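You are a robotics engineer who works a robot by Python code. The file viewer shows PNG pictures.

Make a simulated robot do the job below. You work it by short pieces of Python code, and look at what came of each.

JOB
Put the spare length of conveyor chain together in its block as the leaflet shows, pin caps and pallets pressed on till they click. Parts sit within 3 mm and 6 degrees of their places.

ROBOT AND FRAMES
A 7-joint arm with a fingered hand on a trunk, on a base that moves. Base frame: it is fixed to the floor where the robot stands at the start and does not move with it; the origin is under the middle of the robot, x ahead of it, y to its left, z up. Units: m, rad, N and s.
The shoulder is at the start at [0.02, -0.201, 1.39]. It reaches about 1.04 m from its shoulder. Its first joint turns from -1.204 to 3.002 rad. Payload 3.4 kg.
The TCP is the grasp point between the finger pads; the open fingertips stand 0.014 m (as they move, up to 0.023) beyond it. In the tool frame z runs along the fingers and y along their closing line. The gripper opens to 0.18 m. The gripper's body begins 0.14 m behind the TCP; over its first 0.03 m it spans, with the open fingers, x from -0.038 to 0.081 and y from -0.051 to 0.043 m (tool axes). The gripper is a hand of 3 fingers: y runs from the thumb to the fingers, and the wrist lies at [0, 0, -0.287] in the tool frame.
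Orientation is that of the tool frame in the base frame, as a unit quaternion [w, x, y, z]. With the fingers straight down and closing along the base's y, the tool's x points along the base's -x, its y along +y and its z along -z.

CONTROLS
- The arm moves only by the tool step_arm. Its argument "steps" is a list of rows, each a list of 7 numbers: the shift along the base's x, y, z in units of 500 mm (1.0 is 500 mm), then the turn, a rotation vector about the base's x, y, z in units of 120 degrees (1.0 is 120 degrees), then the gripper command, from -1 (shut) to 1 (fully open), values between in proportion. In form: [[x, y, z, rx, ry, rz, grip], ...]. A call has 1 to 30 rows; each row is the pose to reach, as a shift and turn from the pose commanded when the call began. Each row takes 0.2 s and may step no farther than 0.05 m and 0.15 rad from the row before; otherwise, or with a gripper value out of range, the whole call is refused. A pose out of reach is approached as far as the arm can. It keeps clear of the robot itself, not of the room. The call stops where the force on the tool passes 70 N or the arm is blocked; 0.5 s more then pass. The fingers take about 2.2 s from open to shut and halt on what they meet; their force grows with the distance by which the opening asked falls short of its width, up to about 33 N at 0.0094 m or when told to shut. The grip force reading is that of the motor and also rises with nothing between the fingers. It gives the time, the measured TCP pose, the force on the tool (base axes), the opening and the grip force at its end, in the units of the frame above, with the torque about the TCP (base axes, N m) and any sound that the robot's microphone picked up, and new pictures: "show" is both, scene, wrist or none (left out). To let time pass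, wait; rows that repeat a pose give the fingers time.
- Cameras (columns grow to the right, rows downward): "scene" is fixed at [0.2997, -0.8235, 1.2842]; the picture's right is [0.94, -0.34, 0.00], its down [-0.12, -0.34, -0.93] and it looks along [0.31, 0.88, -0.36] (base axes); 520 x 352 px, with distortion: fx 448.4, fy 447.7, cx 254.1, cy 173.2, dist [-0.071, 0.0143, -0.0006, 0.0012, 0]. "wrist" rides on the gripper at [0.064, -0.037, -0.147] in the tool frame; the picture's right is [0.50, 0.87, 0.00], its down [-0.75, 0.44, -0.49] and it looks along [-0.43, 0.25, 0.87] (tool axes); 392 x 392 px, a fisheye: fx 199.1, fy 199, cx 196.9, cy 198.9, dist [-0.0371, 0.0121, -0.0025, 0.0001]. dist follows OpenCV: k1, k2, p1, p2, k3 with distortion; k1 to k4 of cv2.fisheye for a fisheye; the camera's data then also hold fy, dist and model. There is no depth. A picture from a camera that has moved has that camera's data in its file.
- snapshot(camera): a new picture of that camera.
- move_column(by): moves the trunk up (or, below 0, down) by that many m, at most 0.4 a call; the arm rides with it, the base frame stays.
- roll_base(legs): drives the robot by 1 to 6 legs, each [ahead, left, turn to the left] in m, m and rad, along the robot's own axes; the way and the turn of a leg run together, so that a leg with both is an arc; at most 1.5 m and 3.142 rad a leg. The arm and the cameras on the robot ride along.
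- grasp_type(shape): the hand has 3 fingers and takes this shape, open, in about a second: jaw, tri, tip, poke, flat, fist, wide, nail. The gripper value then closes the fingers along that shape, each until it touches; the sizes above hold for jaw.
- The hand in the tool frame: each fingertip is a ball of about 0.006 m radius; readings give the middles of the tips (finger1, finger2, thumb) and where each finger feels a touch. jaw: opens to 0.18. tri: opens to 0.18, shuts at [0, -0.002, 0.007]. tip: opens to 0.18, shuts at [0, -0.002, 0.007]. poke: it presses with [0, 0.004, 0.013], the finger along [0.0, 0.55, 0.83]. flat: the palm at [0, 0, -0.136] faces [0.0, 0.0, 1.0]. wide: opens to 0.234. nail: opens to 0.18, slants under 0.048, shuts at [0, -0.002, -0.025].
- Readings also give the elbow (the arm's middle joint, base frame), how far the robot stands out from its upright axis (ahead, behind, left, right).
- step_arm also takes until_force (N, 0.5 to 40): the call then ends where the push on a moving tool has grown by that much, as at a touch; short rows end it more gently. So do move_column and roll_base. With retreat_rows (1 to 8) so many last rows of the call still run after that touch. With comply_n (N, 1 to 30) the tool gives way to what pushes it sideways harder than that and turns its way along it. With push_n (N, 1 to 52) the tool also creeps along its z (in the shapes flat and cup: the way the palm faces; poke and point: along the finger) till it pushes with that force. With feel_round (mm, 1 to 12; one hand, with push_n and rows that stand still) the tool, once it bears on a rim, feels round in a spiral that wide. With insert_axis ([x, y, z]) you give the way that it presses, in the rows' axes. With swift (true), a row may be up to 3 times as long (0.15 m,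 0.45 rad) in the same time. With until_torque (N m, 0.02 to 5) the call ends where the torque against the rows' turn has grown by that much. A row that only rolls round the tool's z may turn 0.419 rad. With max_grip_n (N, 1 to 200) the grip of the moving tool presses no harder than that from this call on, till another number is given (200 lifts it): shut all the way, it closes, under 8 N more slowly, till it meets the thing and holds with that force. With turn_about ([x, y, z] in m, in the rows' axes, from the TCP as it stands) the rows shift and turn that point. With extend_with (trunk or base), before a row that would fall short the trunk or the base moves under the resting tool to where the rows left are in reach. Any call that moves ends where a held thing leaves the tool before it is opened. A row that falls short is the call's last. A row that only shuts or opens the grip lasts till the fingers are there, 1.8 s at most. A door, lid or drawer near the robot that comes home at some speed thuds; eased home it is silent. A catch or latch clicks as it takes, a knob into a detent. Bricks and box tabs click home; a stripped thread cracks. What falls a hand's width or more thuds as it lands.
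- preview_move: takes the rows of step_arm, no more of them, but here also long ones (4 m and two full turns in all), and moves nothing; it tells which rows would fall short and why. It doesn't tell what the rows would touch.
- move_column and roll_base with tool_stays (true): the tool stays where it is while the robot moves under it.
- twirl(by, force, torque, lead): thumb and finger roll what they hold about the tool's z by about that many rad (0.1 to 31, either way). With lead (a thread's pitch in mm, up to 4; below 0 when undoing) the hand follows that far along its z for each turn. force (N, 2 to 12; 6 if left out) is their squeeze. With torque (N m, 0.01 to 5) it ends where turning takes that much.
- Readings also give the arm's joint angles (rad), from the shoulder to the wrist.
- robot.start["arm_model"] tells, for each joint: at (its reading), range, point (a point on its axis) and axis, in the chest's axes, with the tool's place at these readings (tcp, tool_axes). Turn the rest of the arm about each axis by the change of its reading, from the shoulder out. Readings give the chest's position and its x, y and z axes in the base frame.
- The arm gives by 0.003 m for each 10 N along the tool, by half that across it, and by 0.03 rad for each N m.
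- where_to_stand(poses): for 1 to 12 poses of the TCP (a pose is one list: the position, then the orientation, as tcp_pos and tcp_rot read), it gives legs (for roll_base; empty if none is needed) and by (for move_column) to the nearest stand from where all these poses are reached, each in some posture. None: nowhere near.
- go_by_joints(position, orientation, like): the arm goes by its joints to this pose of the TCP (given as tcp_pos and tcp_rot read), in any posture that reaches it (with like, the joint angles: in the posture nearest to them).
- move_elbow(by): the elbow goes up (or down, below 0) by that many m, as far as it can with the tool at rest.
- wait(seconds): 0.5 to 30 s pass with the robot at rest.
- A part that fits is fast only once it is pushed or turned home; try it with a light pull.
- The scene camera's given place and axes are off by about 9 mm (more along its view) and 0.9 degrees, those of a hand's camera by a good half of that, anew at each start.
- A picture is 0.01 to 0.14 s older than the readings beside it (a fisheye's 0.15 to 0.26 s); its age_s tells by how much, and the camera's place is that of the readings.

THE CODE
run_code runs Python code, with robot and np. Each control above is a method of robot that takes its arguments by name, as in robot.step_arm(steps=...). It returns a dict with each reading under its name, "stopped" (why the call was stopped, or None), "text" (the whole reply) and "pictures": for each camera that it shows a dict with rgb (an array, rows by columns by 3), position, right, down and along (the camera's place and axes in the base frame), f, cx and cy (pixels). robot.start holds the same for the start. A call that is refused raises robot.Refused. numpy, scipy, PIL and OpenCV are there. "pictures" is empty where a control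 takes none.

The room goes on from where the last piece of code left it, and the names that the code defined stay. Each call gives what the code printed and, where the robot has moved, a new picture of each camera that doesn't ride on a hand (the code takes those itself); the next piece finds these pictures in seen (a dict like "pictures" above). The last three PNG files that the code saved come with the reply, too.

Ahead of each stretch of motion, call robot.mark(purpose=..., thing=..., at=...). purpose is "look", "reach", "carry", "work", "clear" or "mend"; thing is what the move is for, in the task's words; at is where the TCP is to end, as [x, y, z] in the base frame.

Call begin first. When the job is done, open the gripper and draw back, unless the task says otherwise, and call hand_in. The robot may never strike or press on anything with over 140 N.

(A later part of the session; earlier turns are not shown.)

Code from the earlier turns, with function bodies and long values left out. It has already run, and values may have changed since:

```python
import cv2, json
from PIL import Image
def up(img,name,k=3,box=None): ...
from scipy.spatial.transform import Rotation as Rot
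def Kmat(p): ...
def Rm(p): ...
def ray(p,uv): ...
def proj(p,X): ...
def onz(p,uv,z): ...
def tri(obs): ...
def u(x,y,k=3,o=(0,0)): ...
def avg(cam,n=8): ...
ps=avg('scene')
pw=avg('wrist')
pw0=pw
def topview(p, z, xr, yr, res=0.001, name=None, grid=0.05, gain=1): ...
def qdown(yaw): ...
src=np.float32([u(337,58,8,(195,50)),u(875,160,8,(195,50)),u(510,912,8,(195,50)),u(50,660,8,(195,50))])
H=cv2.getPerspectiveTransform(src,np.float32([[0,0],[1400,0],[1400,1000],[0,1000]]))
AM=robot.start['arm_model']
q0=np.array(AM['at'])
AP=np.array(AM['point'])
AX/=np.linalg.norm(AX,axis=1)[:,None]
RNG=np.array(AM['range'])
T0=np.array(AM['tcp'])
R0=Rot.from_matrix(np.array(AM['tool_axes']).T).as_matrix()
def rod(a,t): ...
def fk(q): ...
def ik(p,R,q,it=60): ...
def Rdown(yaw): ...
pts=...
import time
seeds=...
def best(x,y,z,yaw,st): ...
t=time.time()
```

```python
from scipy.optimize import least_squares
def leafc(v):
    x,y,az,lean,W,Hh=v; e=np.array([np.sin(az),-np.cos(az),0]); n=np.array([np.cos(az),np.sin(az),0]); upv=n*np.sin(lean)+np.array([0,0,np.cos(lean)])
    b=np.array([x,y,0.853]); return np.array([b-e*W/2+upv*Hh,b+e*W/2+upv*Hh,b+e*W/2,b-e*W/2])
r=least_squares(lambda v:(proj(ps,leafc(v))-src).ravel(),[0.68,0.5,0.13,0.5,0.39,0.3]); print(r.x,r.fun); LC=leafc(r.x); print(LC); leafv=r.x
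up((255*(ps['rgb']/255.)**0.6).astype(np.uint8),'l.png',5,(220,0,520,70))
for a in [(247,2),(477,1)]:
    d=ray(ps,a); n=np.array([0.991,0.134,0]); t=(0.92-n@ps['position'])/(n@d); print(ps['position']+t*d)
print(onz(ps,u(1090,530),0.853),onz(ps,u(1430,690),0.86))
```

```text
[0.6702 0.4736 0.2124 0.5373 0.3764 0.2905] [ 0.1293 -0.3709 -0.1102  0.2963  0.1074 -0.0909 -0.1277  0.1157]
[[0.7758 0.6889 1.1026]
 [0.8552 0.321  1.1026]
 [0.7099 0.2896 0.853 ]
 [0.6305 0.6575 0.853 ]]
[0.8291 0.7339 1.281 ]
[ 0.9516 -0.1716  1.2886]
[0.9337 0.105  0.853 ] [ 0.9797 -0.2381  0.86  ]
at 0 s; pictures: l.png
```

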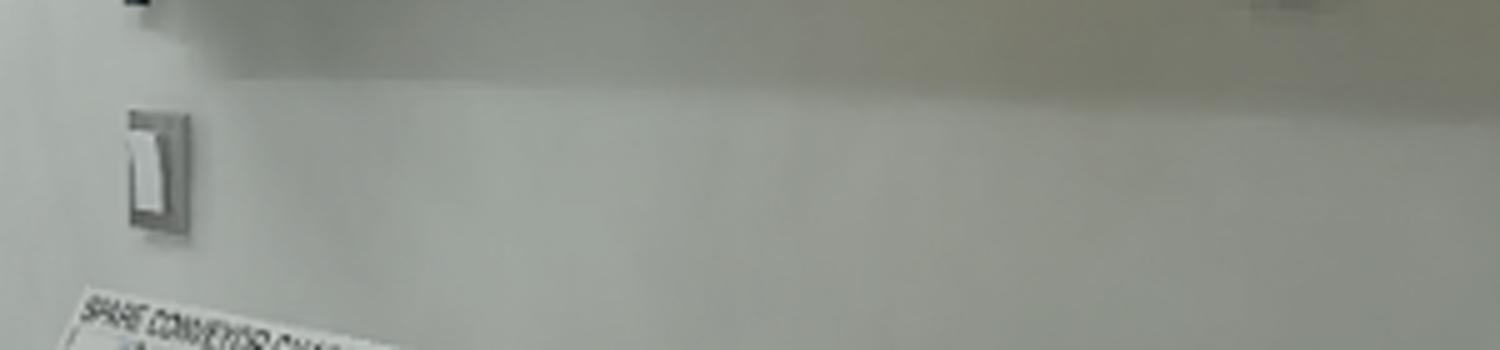

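```python
def R_of(r): w_,x,y,z=r['tcp_rot']; return Rot.from_quat([x,y,z,w_]).as_matrix()
def quat(R): x,y,z,w_=Rot.from_matrix(R).as_quat(); return [w_,x,y,z]
Rs=R_of(robot.start); Ps=np.array(robot.start['tcp_pos'])
CAMt=Rs.T@(pw0['position']-Ps); CAMR=Rs.T@Rm(pw0); print(CAMt,CAMR)
def campose(P,R):
    p={k:v for k,v in pw0.items() if k!='rgb'}; p['position']=P+R@CAMt; M=R@CAMR; p['right'],p['down'],p['along']=M.T; return p
def lookpose(cam,target,pix,roll):
    dc=Rm(pw0).T@ray(pw0,pix); dt=CAMR@dc; dw=np.array(target)-cam; dw/=np.linalg.norm(dw)
    Rb=Rdown(roll); Ra,_=Rot.align_vectors([dw],[Rb@dt]); R=Ra.as_matrix()@Rb
    return np.array(cam)-R@CAMt,R
ST=(0.025,0.09,1.15); Rb=Rot.from_euler('z',ST[2]).as_matrix()
Lc=LC.mean(0); Ln=np.cross(LC[1]-LC[0],LC[0]-LC[3]); Ln/=np.linalg.norm(Ln); print(Lc,Ln)
cam=Lc+0.255*Ln
for roll in (-0.3,0.3,0.8,1.3,1.8,2.4):
    P,R=lookpose(cam,Lc,(197,165),roll)
    Pp=Rb.T@(P-[ST[0],ST[1],0]); Rp=Rb.T@R
    q=q0.copy(); sl=Rot.from_matrix(Rp@Rs.T).as_rotvec()
    for s in np.linspace(0,1,12): q,e,PP=ik(Ps+(Pp-Ps)*s-[0.002,-0.008,1.385],Rot.from_rotvec(sl*s).as_matrix()@Rs,q,14)
    tips=[P+R@np.array(t) for t in robot.start['fingertips']]
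    print(roll,Pp.round(3),'rot',np.linalg.norm(sl).round(2),'e',round(e,3),q.round(2),PP[3].round(2),'tipdist',[round((t-Lc)@Ln,3) for t in tips],[round(t[2],2) for t in tips]); print(proj(campose(P,R),LC).round(0).tolist())
```

```text
[ 0.0641 -0.0379 -0.1487] [[ 0.4984 -0.7544 -0.4273]
 [ 0.8669  0.4346  0.2439]
 [ 0.0016 -0.492   0.8706]]
[0.7429 0.4893 0.9778] [-0.8398 -0.1811  0.5118]
-0.3 [ 0.619 -0.437  1.041] rot 1.58 e 0.463 [-1.15  2.17  1.28  1.73 -2.29  1.58  3.  ] [ 0.24 -0.49  0.09] tipdist [np.float64(0.1), np.float64(0.052), np.float64(0.099)] [np.float64(1.0), np.float64(1.1), np.float64(1.01)]
[[310.0, 260.0], [82.0, 258.0], [78.0, 80.0], [317.0, 82.0]]
0.3 [ 0.626 -0.431  1.038] rot 1.26 e 0.273 [-1.15  2.36  1.02  1.54 -2.13  1.5   3.  ] [ 0.29 -0.44  0.11] tipdist [np.float64(0.1), np.float64(0.052), np.float64(0.099)] [np.float64(0.97), np.float64(1.08), np.float64(1.04)]
[[253.0, 302.0], [52.0, 194.0], [136.0, 33.0], [343.0, 150.0]]
0.8 [ 0.629 -0.424  1.033] rot 1.08 e 0.12 [-1.15  2.57  0.71  1.39 -1.94  1.39  3.  ] [ 0.33 -0.38  0.12] tipdist [np.float64(0.1), np.float64(0.052), np.float64(0.099)] [np.float64(0.96), np.float64(1.06), np.float64(1.07)]
[[193.0, 313.0], [54.0, 131.0], [201.0, 20.0], [337.0, 213.0]]
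1.3 [ 0.629 -0.419  1.026] rot 1.04 e 0.203 [-1.15  2.57  0.65  1.37 -1.97  1.47  2.86] [ 0.33 -0.39  0.12] tipdist [np.float64(0.1), np.float64(0.052), np.float64(0.099)] [np.float64(0.95), np.float64(1.02), np.float64(1.09)]
[[129.0, 296.0], [87.0, 69.0], [270.0, 39.0], [302.0, 270.0]]
1.8 [ 0.624 -0.416  1.017] rot 1.21 e 0.275 [-1.15  2.57  0.65  1.43 -2.11  1.59  2.53] [ 0.33 -0.39  0.12] tipdist [np.float64(0.1), np.float64(0.052), np.float64(0.099)] [np.float64(0.97), np.float64(0.97), np.float64(1.1)]
[[74.0, 247.0], [152.0, 27.0], [325.0, 94.0], [239.0, 307.0]]
2.4 [ 0.614 -0.417  1.008] rot 1.65 e 0.319 [-1.15  2.57  0.6   1.59 -2.34  1.71  2.07] [ 0.33 -0.39  0.11] tipdist [np.float64(0.1), np.float64(0.052), np.float64(0.099)] [np.float64(1.01), np.float64(0.92), np.float64(1.08)]
[[50.0, 152.0], [255.0, 32.0], [342.0, 192.0], [143.0, 303.0]]
at 0 s; pictures: none, as the robot has not moved
```

```python
class S: pass
S.P=Ps.copy(); S.R=Rs.copy(); S.g=1.0; S.last=robot.start
def mkrow(P,R,g,P0=None,R0_=None):
    P0=S.P if P0 is None else P0; R0_=S.R if R0_ is None else R0_
    return [*((np.array(P)-P0)/0.5),*(Rot.from_matrix(R@R0_.T).as_rotvec()/np.radians(120)),float(np.clip(g,-1,1))]
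def interp(wps,dp=0.045,dr=0.14):
    out=[]; P,R,g=S.P,S.R,S.g
    for wp in wps:
        P1=np.array(wp[0],float); R1=R if wp[1] is None else wp[1]; g1=g if (len(wp)<3 or wp[2] is None) else wp[2]
        d=wp[3] if len(wp)>3 else dp
        rv=Rot.from_matrix(R1@R.T).as_rotvec()
        n=max(1,int(np.ceil(max(np.linalg.norm(P1-P)/d,np.linalg.norm(rv)/dr)-1e-6)))
        for i in range(1,n+1): out.append((P+(P1-P)*i/n,Rot.from_rotvec(rv*i/n).as_matrix()@R,g+(g1-g)*i/n))
        P,R,g=P1,R1,g1
    return out
def preview(wps):
    L=interp(wps,0.2,0.6); r=robot.preview_move(steps=[mkrow(*l) for l in L]); return r
for roll in (0.3,0.8,1.3,1.8,2.4):
    P,R=lookpose(cam,Lc,(197,165),roll)
    Pp=Rb.T@(P-[ST[0],ST[1],0]); Rp=Rb.T@R
    r=preview([(Pp,Rp)]); print(roll,r['text'])
print(r.keys())
for roll in (0.3,0.8,1.3,1.8,2.4):
    P,R=lookpose(cam,Lc,(197,165),roll)
    Pp=Rb.T@(P-[ST[0],ST[1],0]); Rp=Rb.T@R
    for s in seeds:
        q,e,PP=ik(Pp-[0.002,-0.008,1.385],Rp,s,40)
        if e<1e-3: print(roll,q.round(2),PP[3].round(2))
```

```text
0.3 every row is in reach
fingertips at the last pose, as now bent (base frame): [[0.635, -0.359, 0.975], [0.702, -0.463, 1.086], [0.542, -0.478, 1.044]]
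0.8 every row is in reach
fingertips at the last pose, as now bent (base frame): [[0.602, -0.371, 0.958], [0.72, -0.429, 1.059], [0.564, -0.484, 1.074]]
1.3 every row is in reach
fingertips at the last pose, as now bent (base frame): [[0.568, -0.394, 0.955], [0.721, -0.399, 1.019], [0.597, -0.477, 1.096]]
1.8 every row is in reach
fingertips at the last pose, as now bent (base frame): [[0.54, -0.426, 0.971], [0.7, -0.38, 0.972], [0.635, -0.456, 1.105]]
2.4 every row is in reach
fingertips at the last pose, as now bent (base frame): [[0.531, -0.466, 1.015], [0.645, -0.385, 0.925], [0.672, -0.415, 1.086]]
dict_keys(['stopped', 'text', 'every row is in reach', 'fingertips at the last pose, as now bent (base frame)', 'pictures'])
0.3 [ 0.71  0.68 -0.83  1.7   0.21 -1.92 -0.  ] [ 0.24 -0.42 -0.22]
0.3 [ 0.82  0.76 -1.    1.73  0.35 -1.89  0.12] [ 0.25 -0.44 -0.19]
0.3 [ 0.94  0.81 -0.87  1.59 -2.76  1.84  3.  ] [ 0.26 -0.46 -0.15]
0.8 [ 0.99  0.73 -1.3   1.64  0.41 -1.94 -0.13] [ 0.28 -0.43 -0.16]
0.8 [ 1.21  0.76 -1.32  1.46 -2.63  1.85  2.81] [ 0.3  -0.44 -0.09]
0.8 [ 1.3   0.76 -1.46  1.44 -2.54  1.81  2.86] [ 0.31 -0.44 -0.07]
1.3 [ 1.27  0.69 -1.8   1.61  0.6  -1.91 -0.31] [ 0.32 -0.41 -0.1 ]
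1.3 [ 1.37  0.66 -1.68  1.38 -2.55  1.84  2.55] [ 0.34 -0.4  -0.06]
1.3 [ 1.41  0.65 -1.75  1.37 -2.51  1.82  2.58] [ 0.34 -0.4  -0.05]
1.8 [ 0.49  0.32 -0.38  1.63  2.38  1.83  1.25] [ 0.22 -0.3  -0.31]
1.8 [ 1.36  0.6  -1.81  1.4  -2.66  1.88  2.16] [ 0.34 -0.39 -0.07]
1.8 [ 1.45  0.56 -1.95  1.38 -2.54  1.84  2.23] [ 0.36 -0.37 -0.05]
1.8 [ 1.47  0.56 -1.99  1.37 -2.52  1.82  2.25] [ 0.36 -0.37 -0.05]
2.4 [ 0.2  -0.08  0.04  1.79  1.93  1.21  0.42] [ 0.12 -0.17 -0.37]
2.4 [ 0.2   0.02 -0.04  1.79  2.    1.31  0.46] [ 0.13 -0.2  -0.37]
2.4 [ 1.4   0.59 -2.04  1.53 -2.76  1.88  1.69] [ 0.35 -0.38 -0.07]
2.4 [ 1.49  0.53 -2.2   1.5  -2.63  1.83  1.79] [ 0.36 -0.36 -0.04]
2.4 [ 1.5   0.51 -2.23  1.5  -2.61  1.82  1.81] [ 0.36 -0.36 -0.04]
at 0 s; pictures: scene
```

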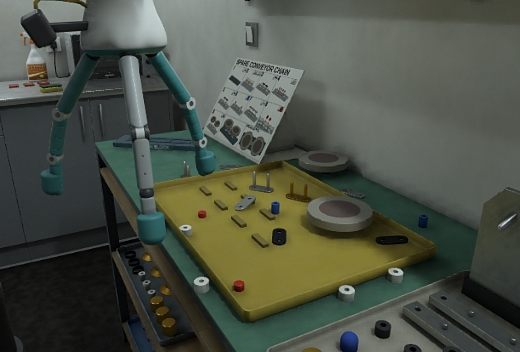

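```python
LOG=[]
def sync(r,target=None):
    S.last=r; P=np.array(r['tcp_pos']); R=R_of(r)
    if target is not None and not r.get('stopped'):
        S.P,S.R=target[0].copy(),target[1].copy()
        if np.linalg.norm(P-S.P)>0.012: print('!! far from command',P-S.P); S.P,S.R=P,R
    else: S.P,S.R=P,R
def brief(r,keys=('stopped','tcp_pos','ft_force','opening','finger_force')):
    print({k:r.get(k) for k in keys}); 
    for k in r:
        if k not in ('stopped','text','time','tcp_pos','tcp_rot','ft_force','ft_torque','opening','finger_force','shape','fingertips','joint angles','elbow','trunk travel left (down, up)','robot x, y, heading','stands out','chest position','chest axes','pictures'): print('  ',k,':',r[k])
def run(L,quiet=False,**kw):
    r=None
    while L:
        c,L=L[:30],L[30:]
        r=robot.step_arm(steps=[mkrow(*l) for l in c],**kw); S.g=c[-1][2]; sync(r,c[-1]); LOG.append(r['text'])
        if r['stopped']: break
    if not quiet: brief(r)
    return r
def go(wps,dp=0.045,dr=0.14,**kw): return run(interp(wps,dp,dr),**kw)
az=np.radians(-12); Rv=Rot.from_rotvec(np.radians(52)*np.array([np.sin(az),-np.cos(az),0])).as_matrix()@Rdown(0.1)
print(Rv[:,2],campose(np.array([0.45,-0.36,1.17]),Rv)['along'])
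print(preview([([0.45,-0.36,1.17],Rv)])['text'])
robot.mark(purpose='look',thing='leaflet and the wall shelf above the bench',at=[0.45,-0.36,1.17])
r=go([([0.45,-0.36,1.17],Rv)]); print(r['text'])
pw1=avg('wrist',4); up(pw1['rgb'],'w.png',3)
```

```text
[ 0.7708 -0.1638 -0.6157] [ 0.9468  0.1693 -0.2738]
would fall short: row 2 (row 2: joint 4 at its end (1 is at the shoulder); short by 0.019 m and 0.122 rad; the last pose is in reach with the trunk moved by -0.1 m; with extend_with the robot looks for a place from which the rows are in reach)
fingertips at the last pose, as now bent (base frame): [[0.402, -0.328, 1.094], [0.508, -0.299, 1.218], [0.453, -0.453, 1.191]]
!! far from command [-0.0147 -0.0057 -0.0074]
{'stopped': None, 'tcp_pos': [0.4353, -0.3657, 1.1626], 'ft_force': [-0.2, -0.3, 0.4], 'opening': 0.1796, 'finger_force': 0.0}
   out of reach, approached as far as the arm can : row 7 (row 7: joint 4 at its end (1 is at the shoulder); short by 0.017 m and 0.122 rad)
   joints allow a turn about the tool's z of : [0.524, -5.585]
time: 2.2
tcp_pos: [0.4353, -0.3657, 1.1626]
tcp_rot: [0.375, -0.039, 0.921, -0.098]
ft_force: [-0.2, -0.3, 0.4]
ft_torque: [0.02, 0.01, 0.0]
opening: 0.1796
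finger_force: 0.0
shape: jaw
fingertips: [[0.0828, 0.048, 0.007], [-0.0827, 0.0481, 0.0064], [0.0, -0.0957, 0.0076]]
joint angles: [0.466, 1.792, -0.475, 2.52, -2.232, 1.094, 2.58]
elbow: [0.0155, -0.5821, 1.4682]
out of reach, approached as far as the arm can: row 7 (row 7: joint 4 at its end (1 is at the shoulder); short by 0.017 m and 0.122 rad)
joints allow a turn about the tool's z of: [0.524, -5.585]
trunk travel left (down, up): [-0.496, 0.046]
robot x, y, heading: [-0.0022, -0.0019, 0.002]
stands out: [0.51, 0.256, 0.236, 0.668]
chest position: [0.0017, -0.0079, 1.3888]
chest axes: [[1.0, 0.0001, -0.0022], [-0.0001, 1.0, 0.0057], [0.0022, -0.0057, 1.0]]
at 2 s; pictures: scene, w.png
```

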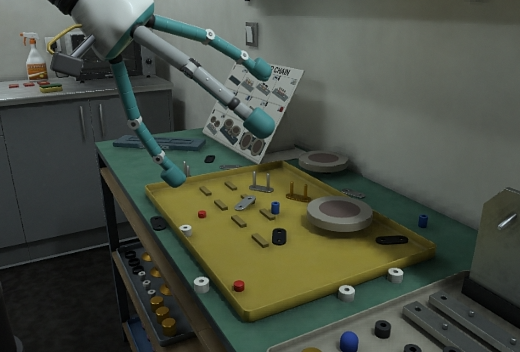

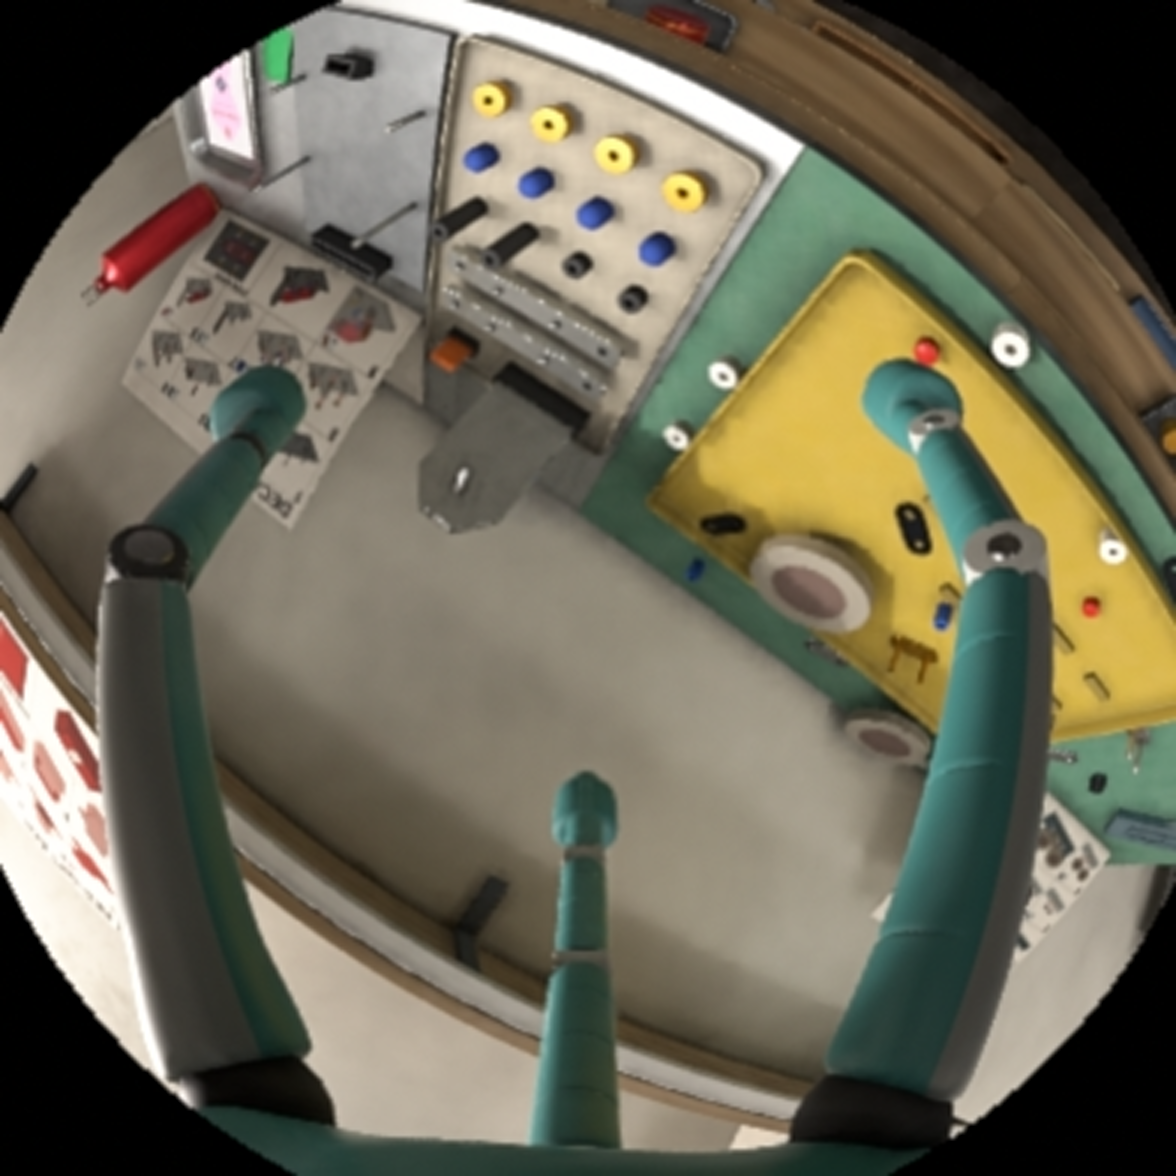

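```python
nW=np.array([0.991,0.134,0]); dW=0.94
def onwall(p,uv,dd=dW):
    d=ray(p,uv); return p['position']+d*(dd-nW@p['position'])/(nW@d)
up(pw1['rgb'],'w.png',10,(120,270,240,392))
for k,a in {'br_bot':(497,880),'br_corner':(463,930),'shelf_wall':(420,912),'wallbase':(700,600)}.items(): print(k,onwall(pw1,u(*a)))
zs=onwall(pw1,u(420,912))[2]
for a in [(472,968),(465,985),(450,1000),(700,1095)]:
    X=onz(pw1,u(*a),zs); print(X,dW-nW@X)
print('blk3',tri([(seen['scene'],(209,159)),(pw1,u(1098,783))]))
ps1=avg('scene'); up(ps1['rgb'],'l.png',8,(90,120,260,240))
```

```text
br_bot [ 0.9706 -0.1635  1.3082]
br_corner [ 0.9706 -0.1633  1.3851]
shelf_wall [ 0.9779 -0.2169  1.3943]
wallbase [ 0.9667 -0.1347  0.8586]
[ 0.8642 -0.1671  1.3943] 0.10594038860668686
[ 0.7971 -0.1889  1.3943] 0.17542868236113696
[ 0.738  -0.2149  1.3943] 0.23743102909784375
[0.7259 0.0623 1.3943] 0.2123293839905508
blk3 (array([0.6065, 0.4351, 0.8353]), [5.7, 5.7])
at 2 s; pictures: w.png, l.png
```

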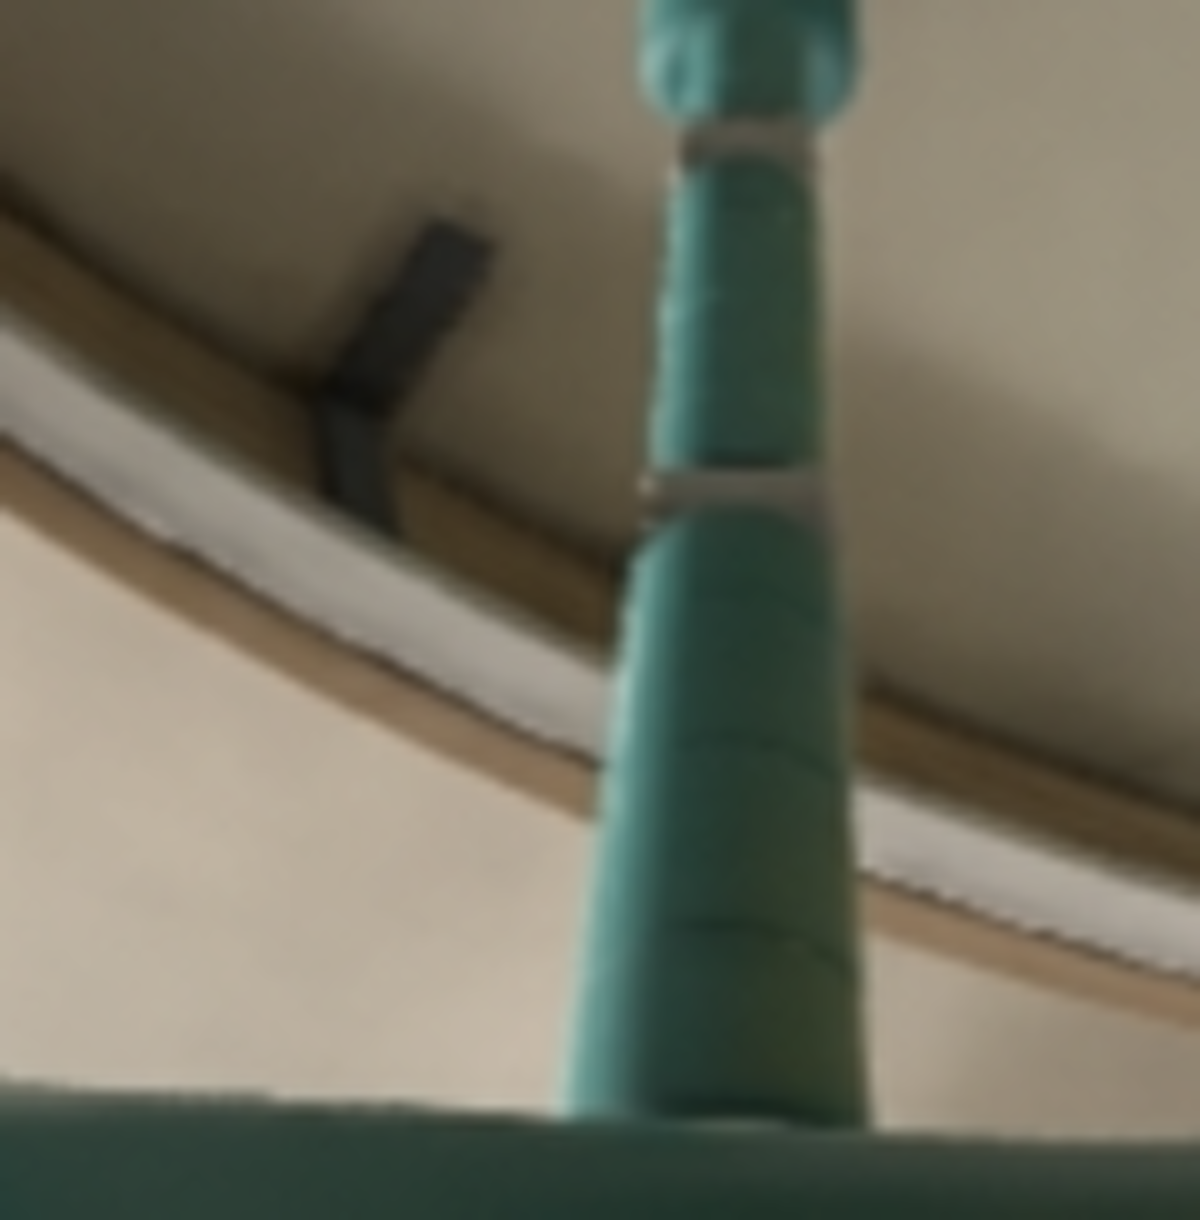

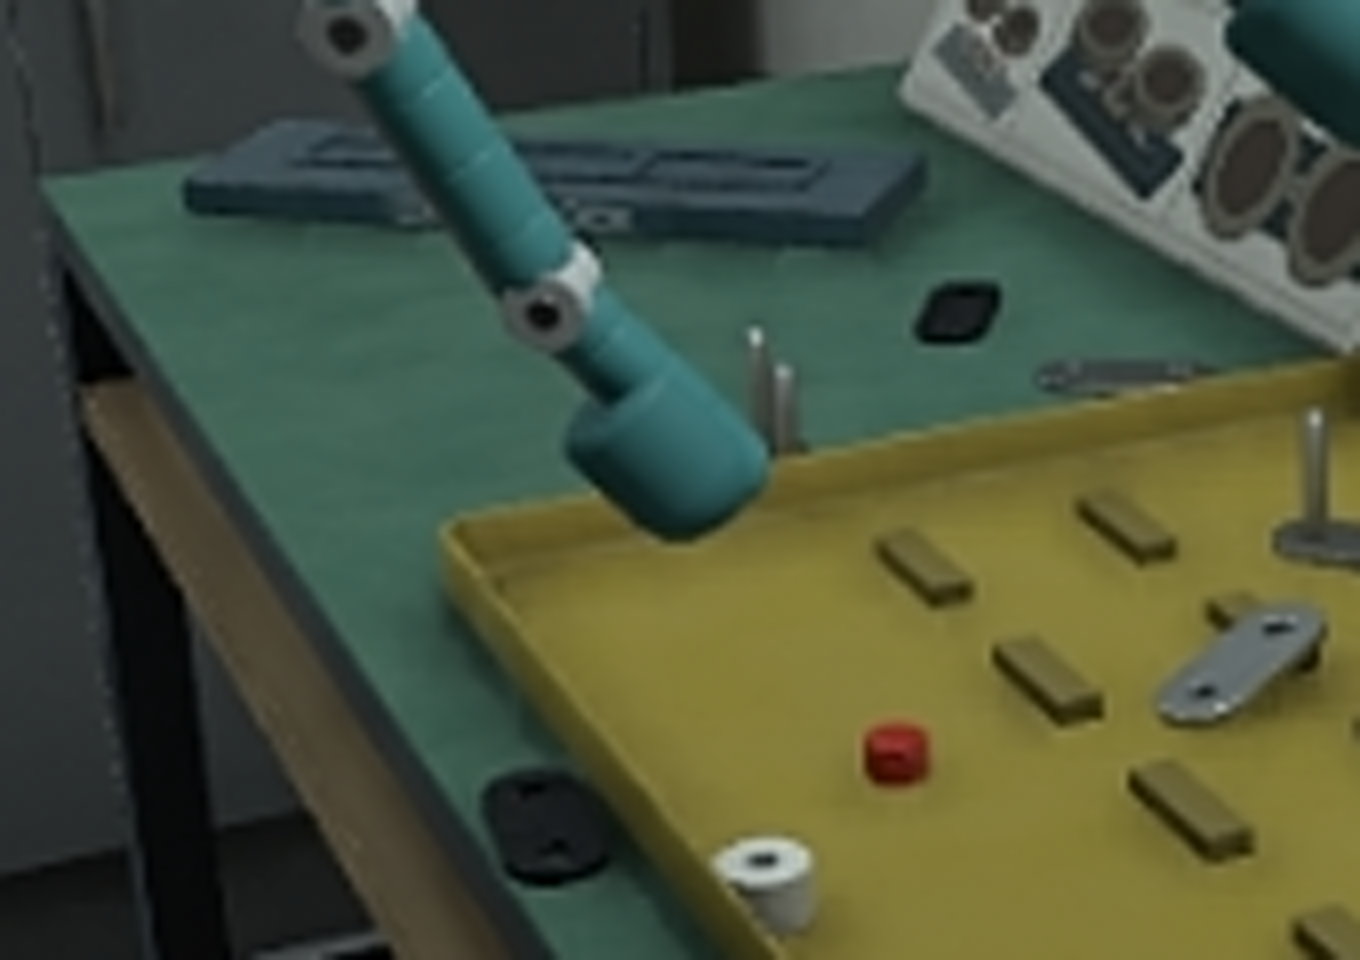

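```python
tgt=Rb@(S.P-[-0.002,-0.002,0])+[0.015,0.09,0]
robot.mark(purpose='reach',thing='working stand for the chain parts and the block',at=tgt.round(3).tolist())
d=Rb.T@np.array([0.017,0.092,0])
r=robot.roll_base(legs=[[0,0,1.15],[float(d[0]),float(d[1]),0]]); sync(r); print(r['text'])
pw2=avg('wrist',4); up(pw2['rgb'],'w.png',3)
```

```text
time: 6.8
tcp_pos: [0.5319, 0.3323, 1.1624]
tcp_rot: [0.369, -0.528, 0.756, 0.118]
ft_force: [0.0, 0.8, -0.7]
ft_torque: [-0.01, -0.02, -0.02]
opening: 0.1796
finger_force: 0.1
shape: jaw
fingertips: [[0.0828, 0.048, 0.007], [-0.0827, 0.0481, 0.0064], [0.0, -0.0957, 0.0076]]
joint angles: [0.464, 1.792, -0.475, 2.52, -2.232, 1.094, 2.581]
elbow: [0.5491, -0.1382, 1.4657]
trunk travel left (down, up): [-0.496, 0.047]
robot x, y, heading: [0.02, 0.089, 1.131]
stands out: [0.51, 0.277, 0.26, 0.668]
chest position: [0.0248, 0.0895, 1.3898]
chest axes: [[0.4206, 0.9072, -0.0025], [-0.9072, 0.4207, 0.0057], [0.0062, -0.0002, 1.0]]
at 7 s; pictures: scene, w.png
```

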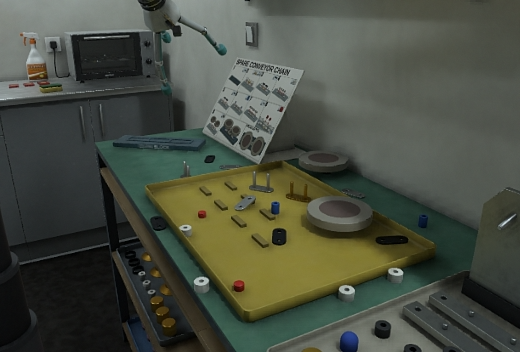

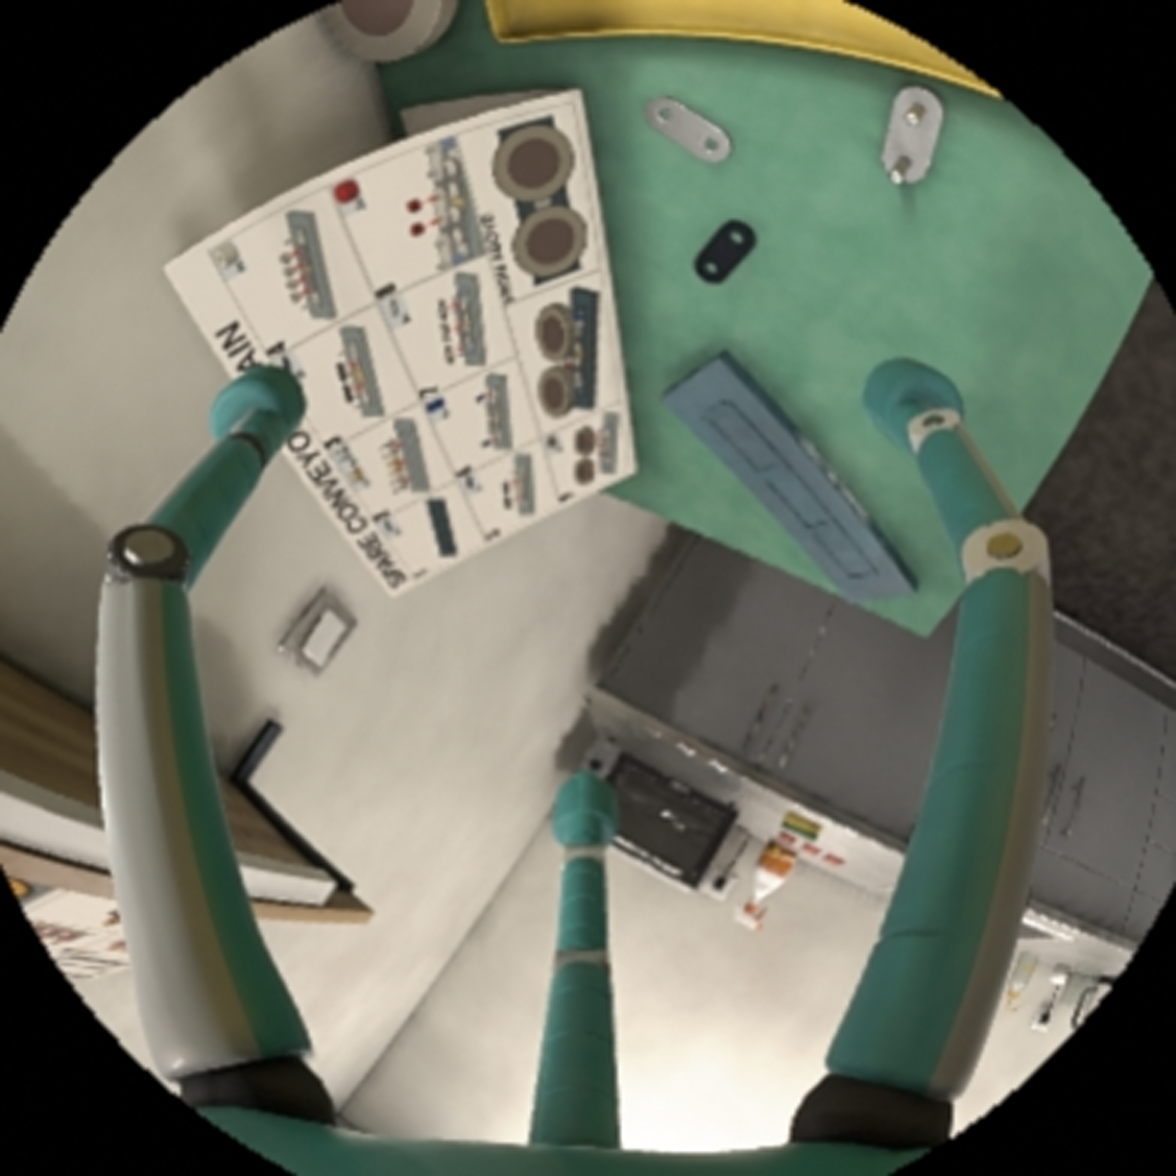

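```python
ps2=avg('scene')
wc=np.array([u(392,595),u(164,266),u(582,90),u(637,472)])
r=least_squares(lambda v:(proj(pw2,leafc(v))-wc).ravel(),leafv); print(r.x,r.fun.round(1)); LCw=leafc(r.x); print(LCw)
for i in range(4): print(tri([(ps2,src[i]),(pw2,wc[i])]))
LC2=(LC+LCw)/2; Lc=LC2.mean(0); Ln=np.cross(LC2[1]-LC2[0],LC2[0]-LC2[3]); Ln/=np.linalg.norm(Ln)
P,R=lookpose(Lc+0.25*Ln,Lc,(197,170),1.6)
print(P,[round(float((P+R@np.array(t)-Lc)@Ln),3) for t in robot.start['fingertips']],[(P+R@np.array(t)).round(3) for t in robot.start['fingertips']],proj(campose(P,R),LC2).round())
robot.mark(purpose='look',thing='leaflet',at=P.round(3).tolist())
r=robot.move_column(by=-0.07); sync(r); print(r['text'])
pv=preview([(P,R)]); print(pv['text'])
if 'every row is in reach' in pv['text']:
    r=go([(P,R)]); print(r['text'])
    pw3=avg('wrist',10); up(pw3['rgb'],'w.png',4)
```

```text
[0.6981 0.51   0.1637 0.5387 0.419  0.3041] [-0.3  0.3  0.1 -0.3 -0.1  0.2  0.2 -0.1]
[[0.8179 0.7421 1.1141]
 [0.8862 0.3287 1.1141]
 [0.7323 0.3032 0.853 ]
 [0.664  0.7167 0.853 ]]
(array([0.7781, 0.6827, 1.1136]), [12.5, 12.5])
(array([0.8578, 0.3199, 1.1128]), [9.7, 9.7])
(array([0.7225, 0.303 , 0.8515]), [8.9, 8.9])
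(array([0.6641, 0.7524, 0.8274]), [11.8, 11.8])
[0.683  0.5073 1.0209] [0.095, 0.044, 0.095] [array([0.648, 0.44 , 0.963]), array([0.694, 0.597, 0.988]), array([0.726, 0.481, 1.103])] [[ 89. 280.]
 [124.  38.]
 [310.  68.]
 [266. 307.]]
time: 8.4
tcp_pos: [0.5313, 0.3326, 1.0915]
tcp_rot: [0.368, -0.53, 0.755, 0.117]
ft_force: [0.7, 0.1, -1.0]
ft_torque: [-0.02, -0.03, 0.01]
opening: 0.1796
finger_force: 0.1
shape: jaw
fingertips: [[0.0828, 0.048, 0.007], [-0.0827, 0.0481, 0.0064], [0.0, -0.0957, 0.0076]]
joint angles: [1.328, 1.7, -1.262, 2.519, -2.224, 1.211, 2.438]
elbow: [0.551, -0.1507, 1.3336]
trunk travel left (down, up): [-0.426, 0.117]
robot x, y, heading: [0.0201, 0.089, 1.131]
stands out: [0.511, 0.277, 0.26, 0.668]
chest position: [0.0273, 0.0913, 1.3214]
chest axes: [[0.4206, 0.9072, -0.0093], [-0.9072, 0.4206, 0.0058], [0.0092, 0.006, 0.9999]]
every row is in reach
fingertips at the last pose, as now bent (base frame): [[0.646, 0.44, 0.965], [0.694, 0.597, 0.99], [0.724, 0.481, 1.106]]
{'stopped': None, 'tcp_pos': [0.6827, 0.5061, 1.0222], 'ft_force': [-0.4, -0.2, 0.1], 'opening': 0.1796, 'finger_force': 0.0}
   joints allow a turn about the tool's z of : [0.873, -5.411]
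time: 10.8
tcp_pos: [0.6827, 0.5061, 1.0222]
tcp_rot: [0.368, -0.47, 0.704, -0.386]
ft_force: [-0.4, -0.2, 0.1]
ft_torque: [0.03, 0.03, 0.02]
opening: 0.1796
finger_force: 0.0
shape: jaw
fingertips: [[0.0828, 0.048, 0.007], [-0.0827, 0.0481, 0.0064], [0.0, -0.0957, 0.0076]]
joint angles: [1.536, 0.604, -1.813, 1.337, -2.52, 1.894, 2.234]
elbow: [0.528, 0.2516, 1.2952]
joints allow a turn about the tool's z of: [0.873, -5.411]
trunk travel left (down, up): [-0.426, 0.117]
robot x, y, heading: [0.0202, 0.089, 1.131]
stands out: [0.752, 0.277, 0.26, 0.487]
chest position: [0.0256, 0.0946, 1.3187]
chest axes: [[0.4206, 0.9072, -0.0122], [-0.9072, 0.4206, 0.0039], [0.0087, 0.0094, 0.9999]]
at 11 s; pictures: scene, w.png
```

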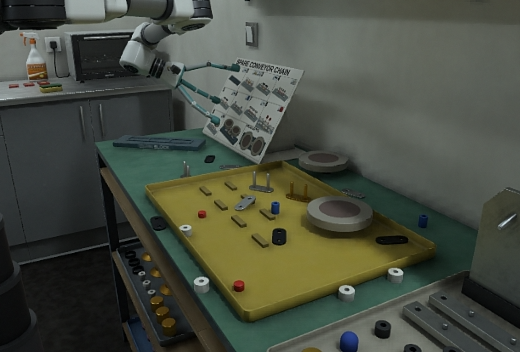

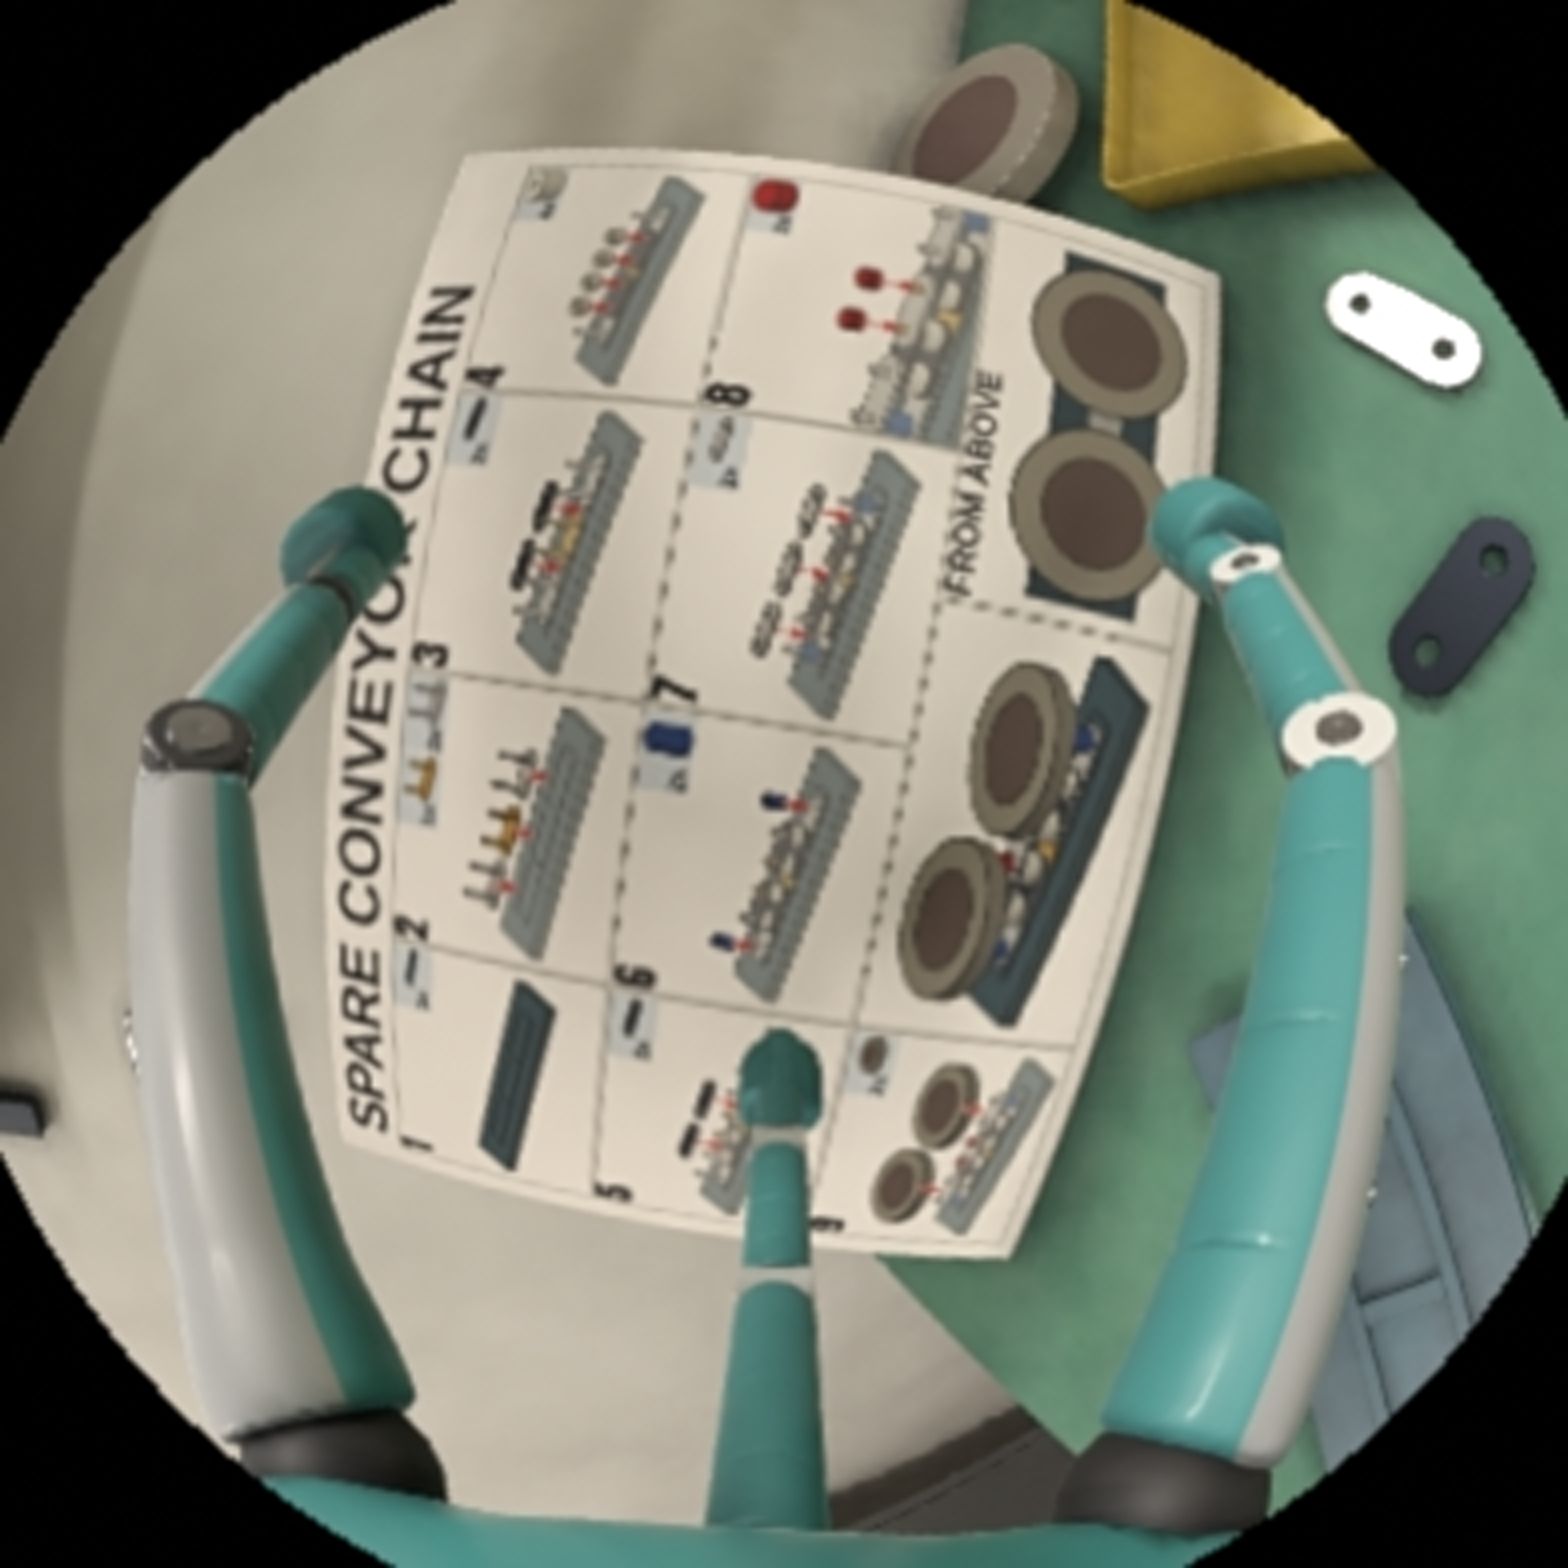

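```python
def avgf(cam,n=8):
    L=[robot.snapshot(camera=cam)['pictures'][cam] for i in range(n)]
    p=dict(L[-1]); f=np.mean([l['rgb'].astype(np.float32) for l in L],0); p['fl']=f; p['rgb']=f.round().astype(np.uint8); return p
pw3=avgf('wrist',24)
wc3=np.array([u(343,1140,4),u(463,154,4),u(1220,274,4),u(1010,1258,4)])
dcs=ray(pw3,wc3)@Rm(pw3); n3=dcs[:,:2]/dcs[:,2:]
Wl,Hl=1900,1440
Hh=cv2.getPerspectiveTransform(np.float32([[0,0],[Wl,0],[Wl,Hl],[0,Hl]]),n3.astype(np.float32))
gx,gy=np.meshgrid(np.arange(Wl),np.arange(Hl)); g=np.stack([gx,gy,np.ones_like(gx)],-1).reshape(-1,3)@Hh.T; g/=g[:,2:]
uv=proj(pw3,pw3['position']+g@Rm(pw3).T).reshape(Hl,Wl,2).astype(np.float32)
f=pw3['fl']; sh=f+0.9*(f-cv2.GaussianBlur(f,(0,0),0.9))
im=cv2.remap(sh,uv[...,0],uv[...,1],cv2.INTER_LANCZOS4).clip(0,255).astype(np.uint8)
Image.fromarray(im).save('l.png'); leafim=im
up(im,'l2.png',2,(940,500,1900,1000)); up(im,'l3.png',2,(440,130,1400,560))
```

```text
at 11 s; pictures: l.png, l2.png, l3.png
```

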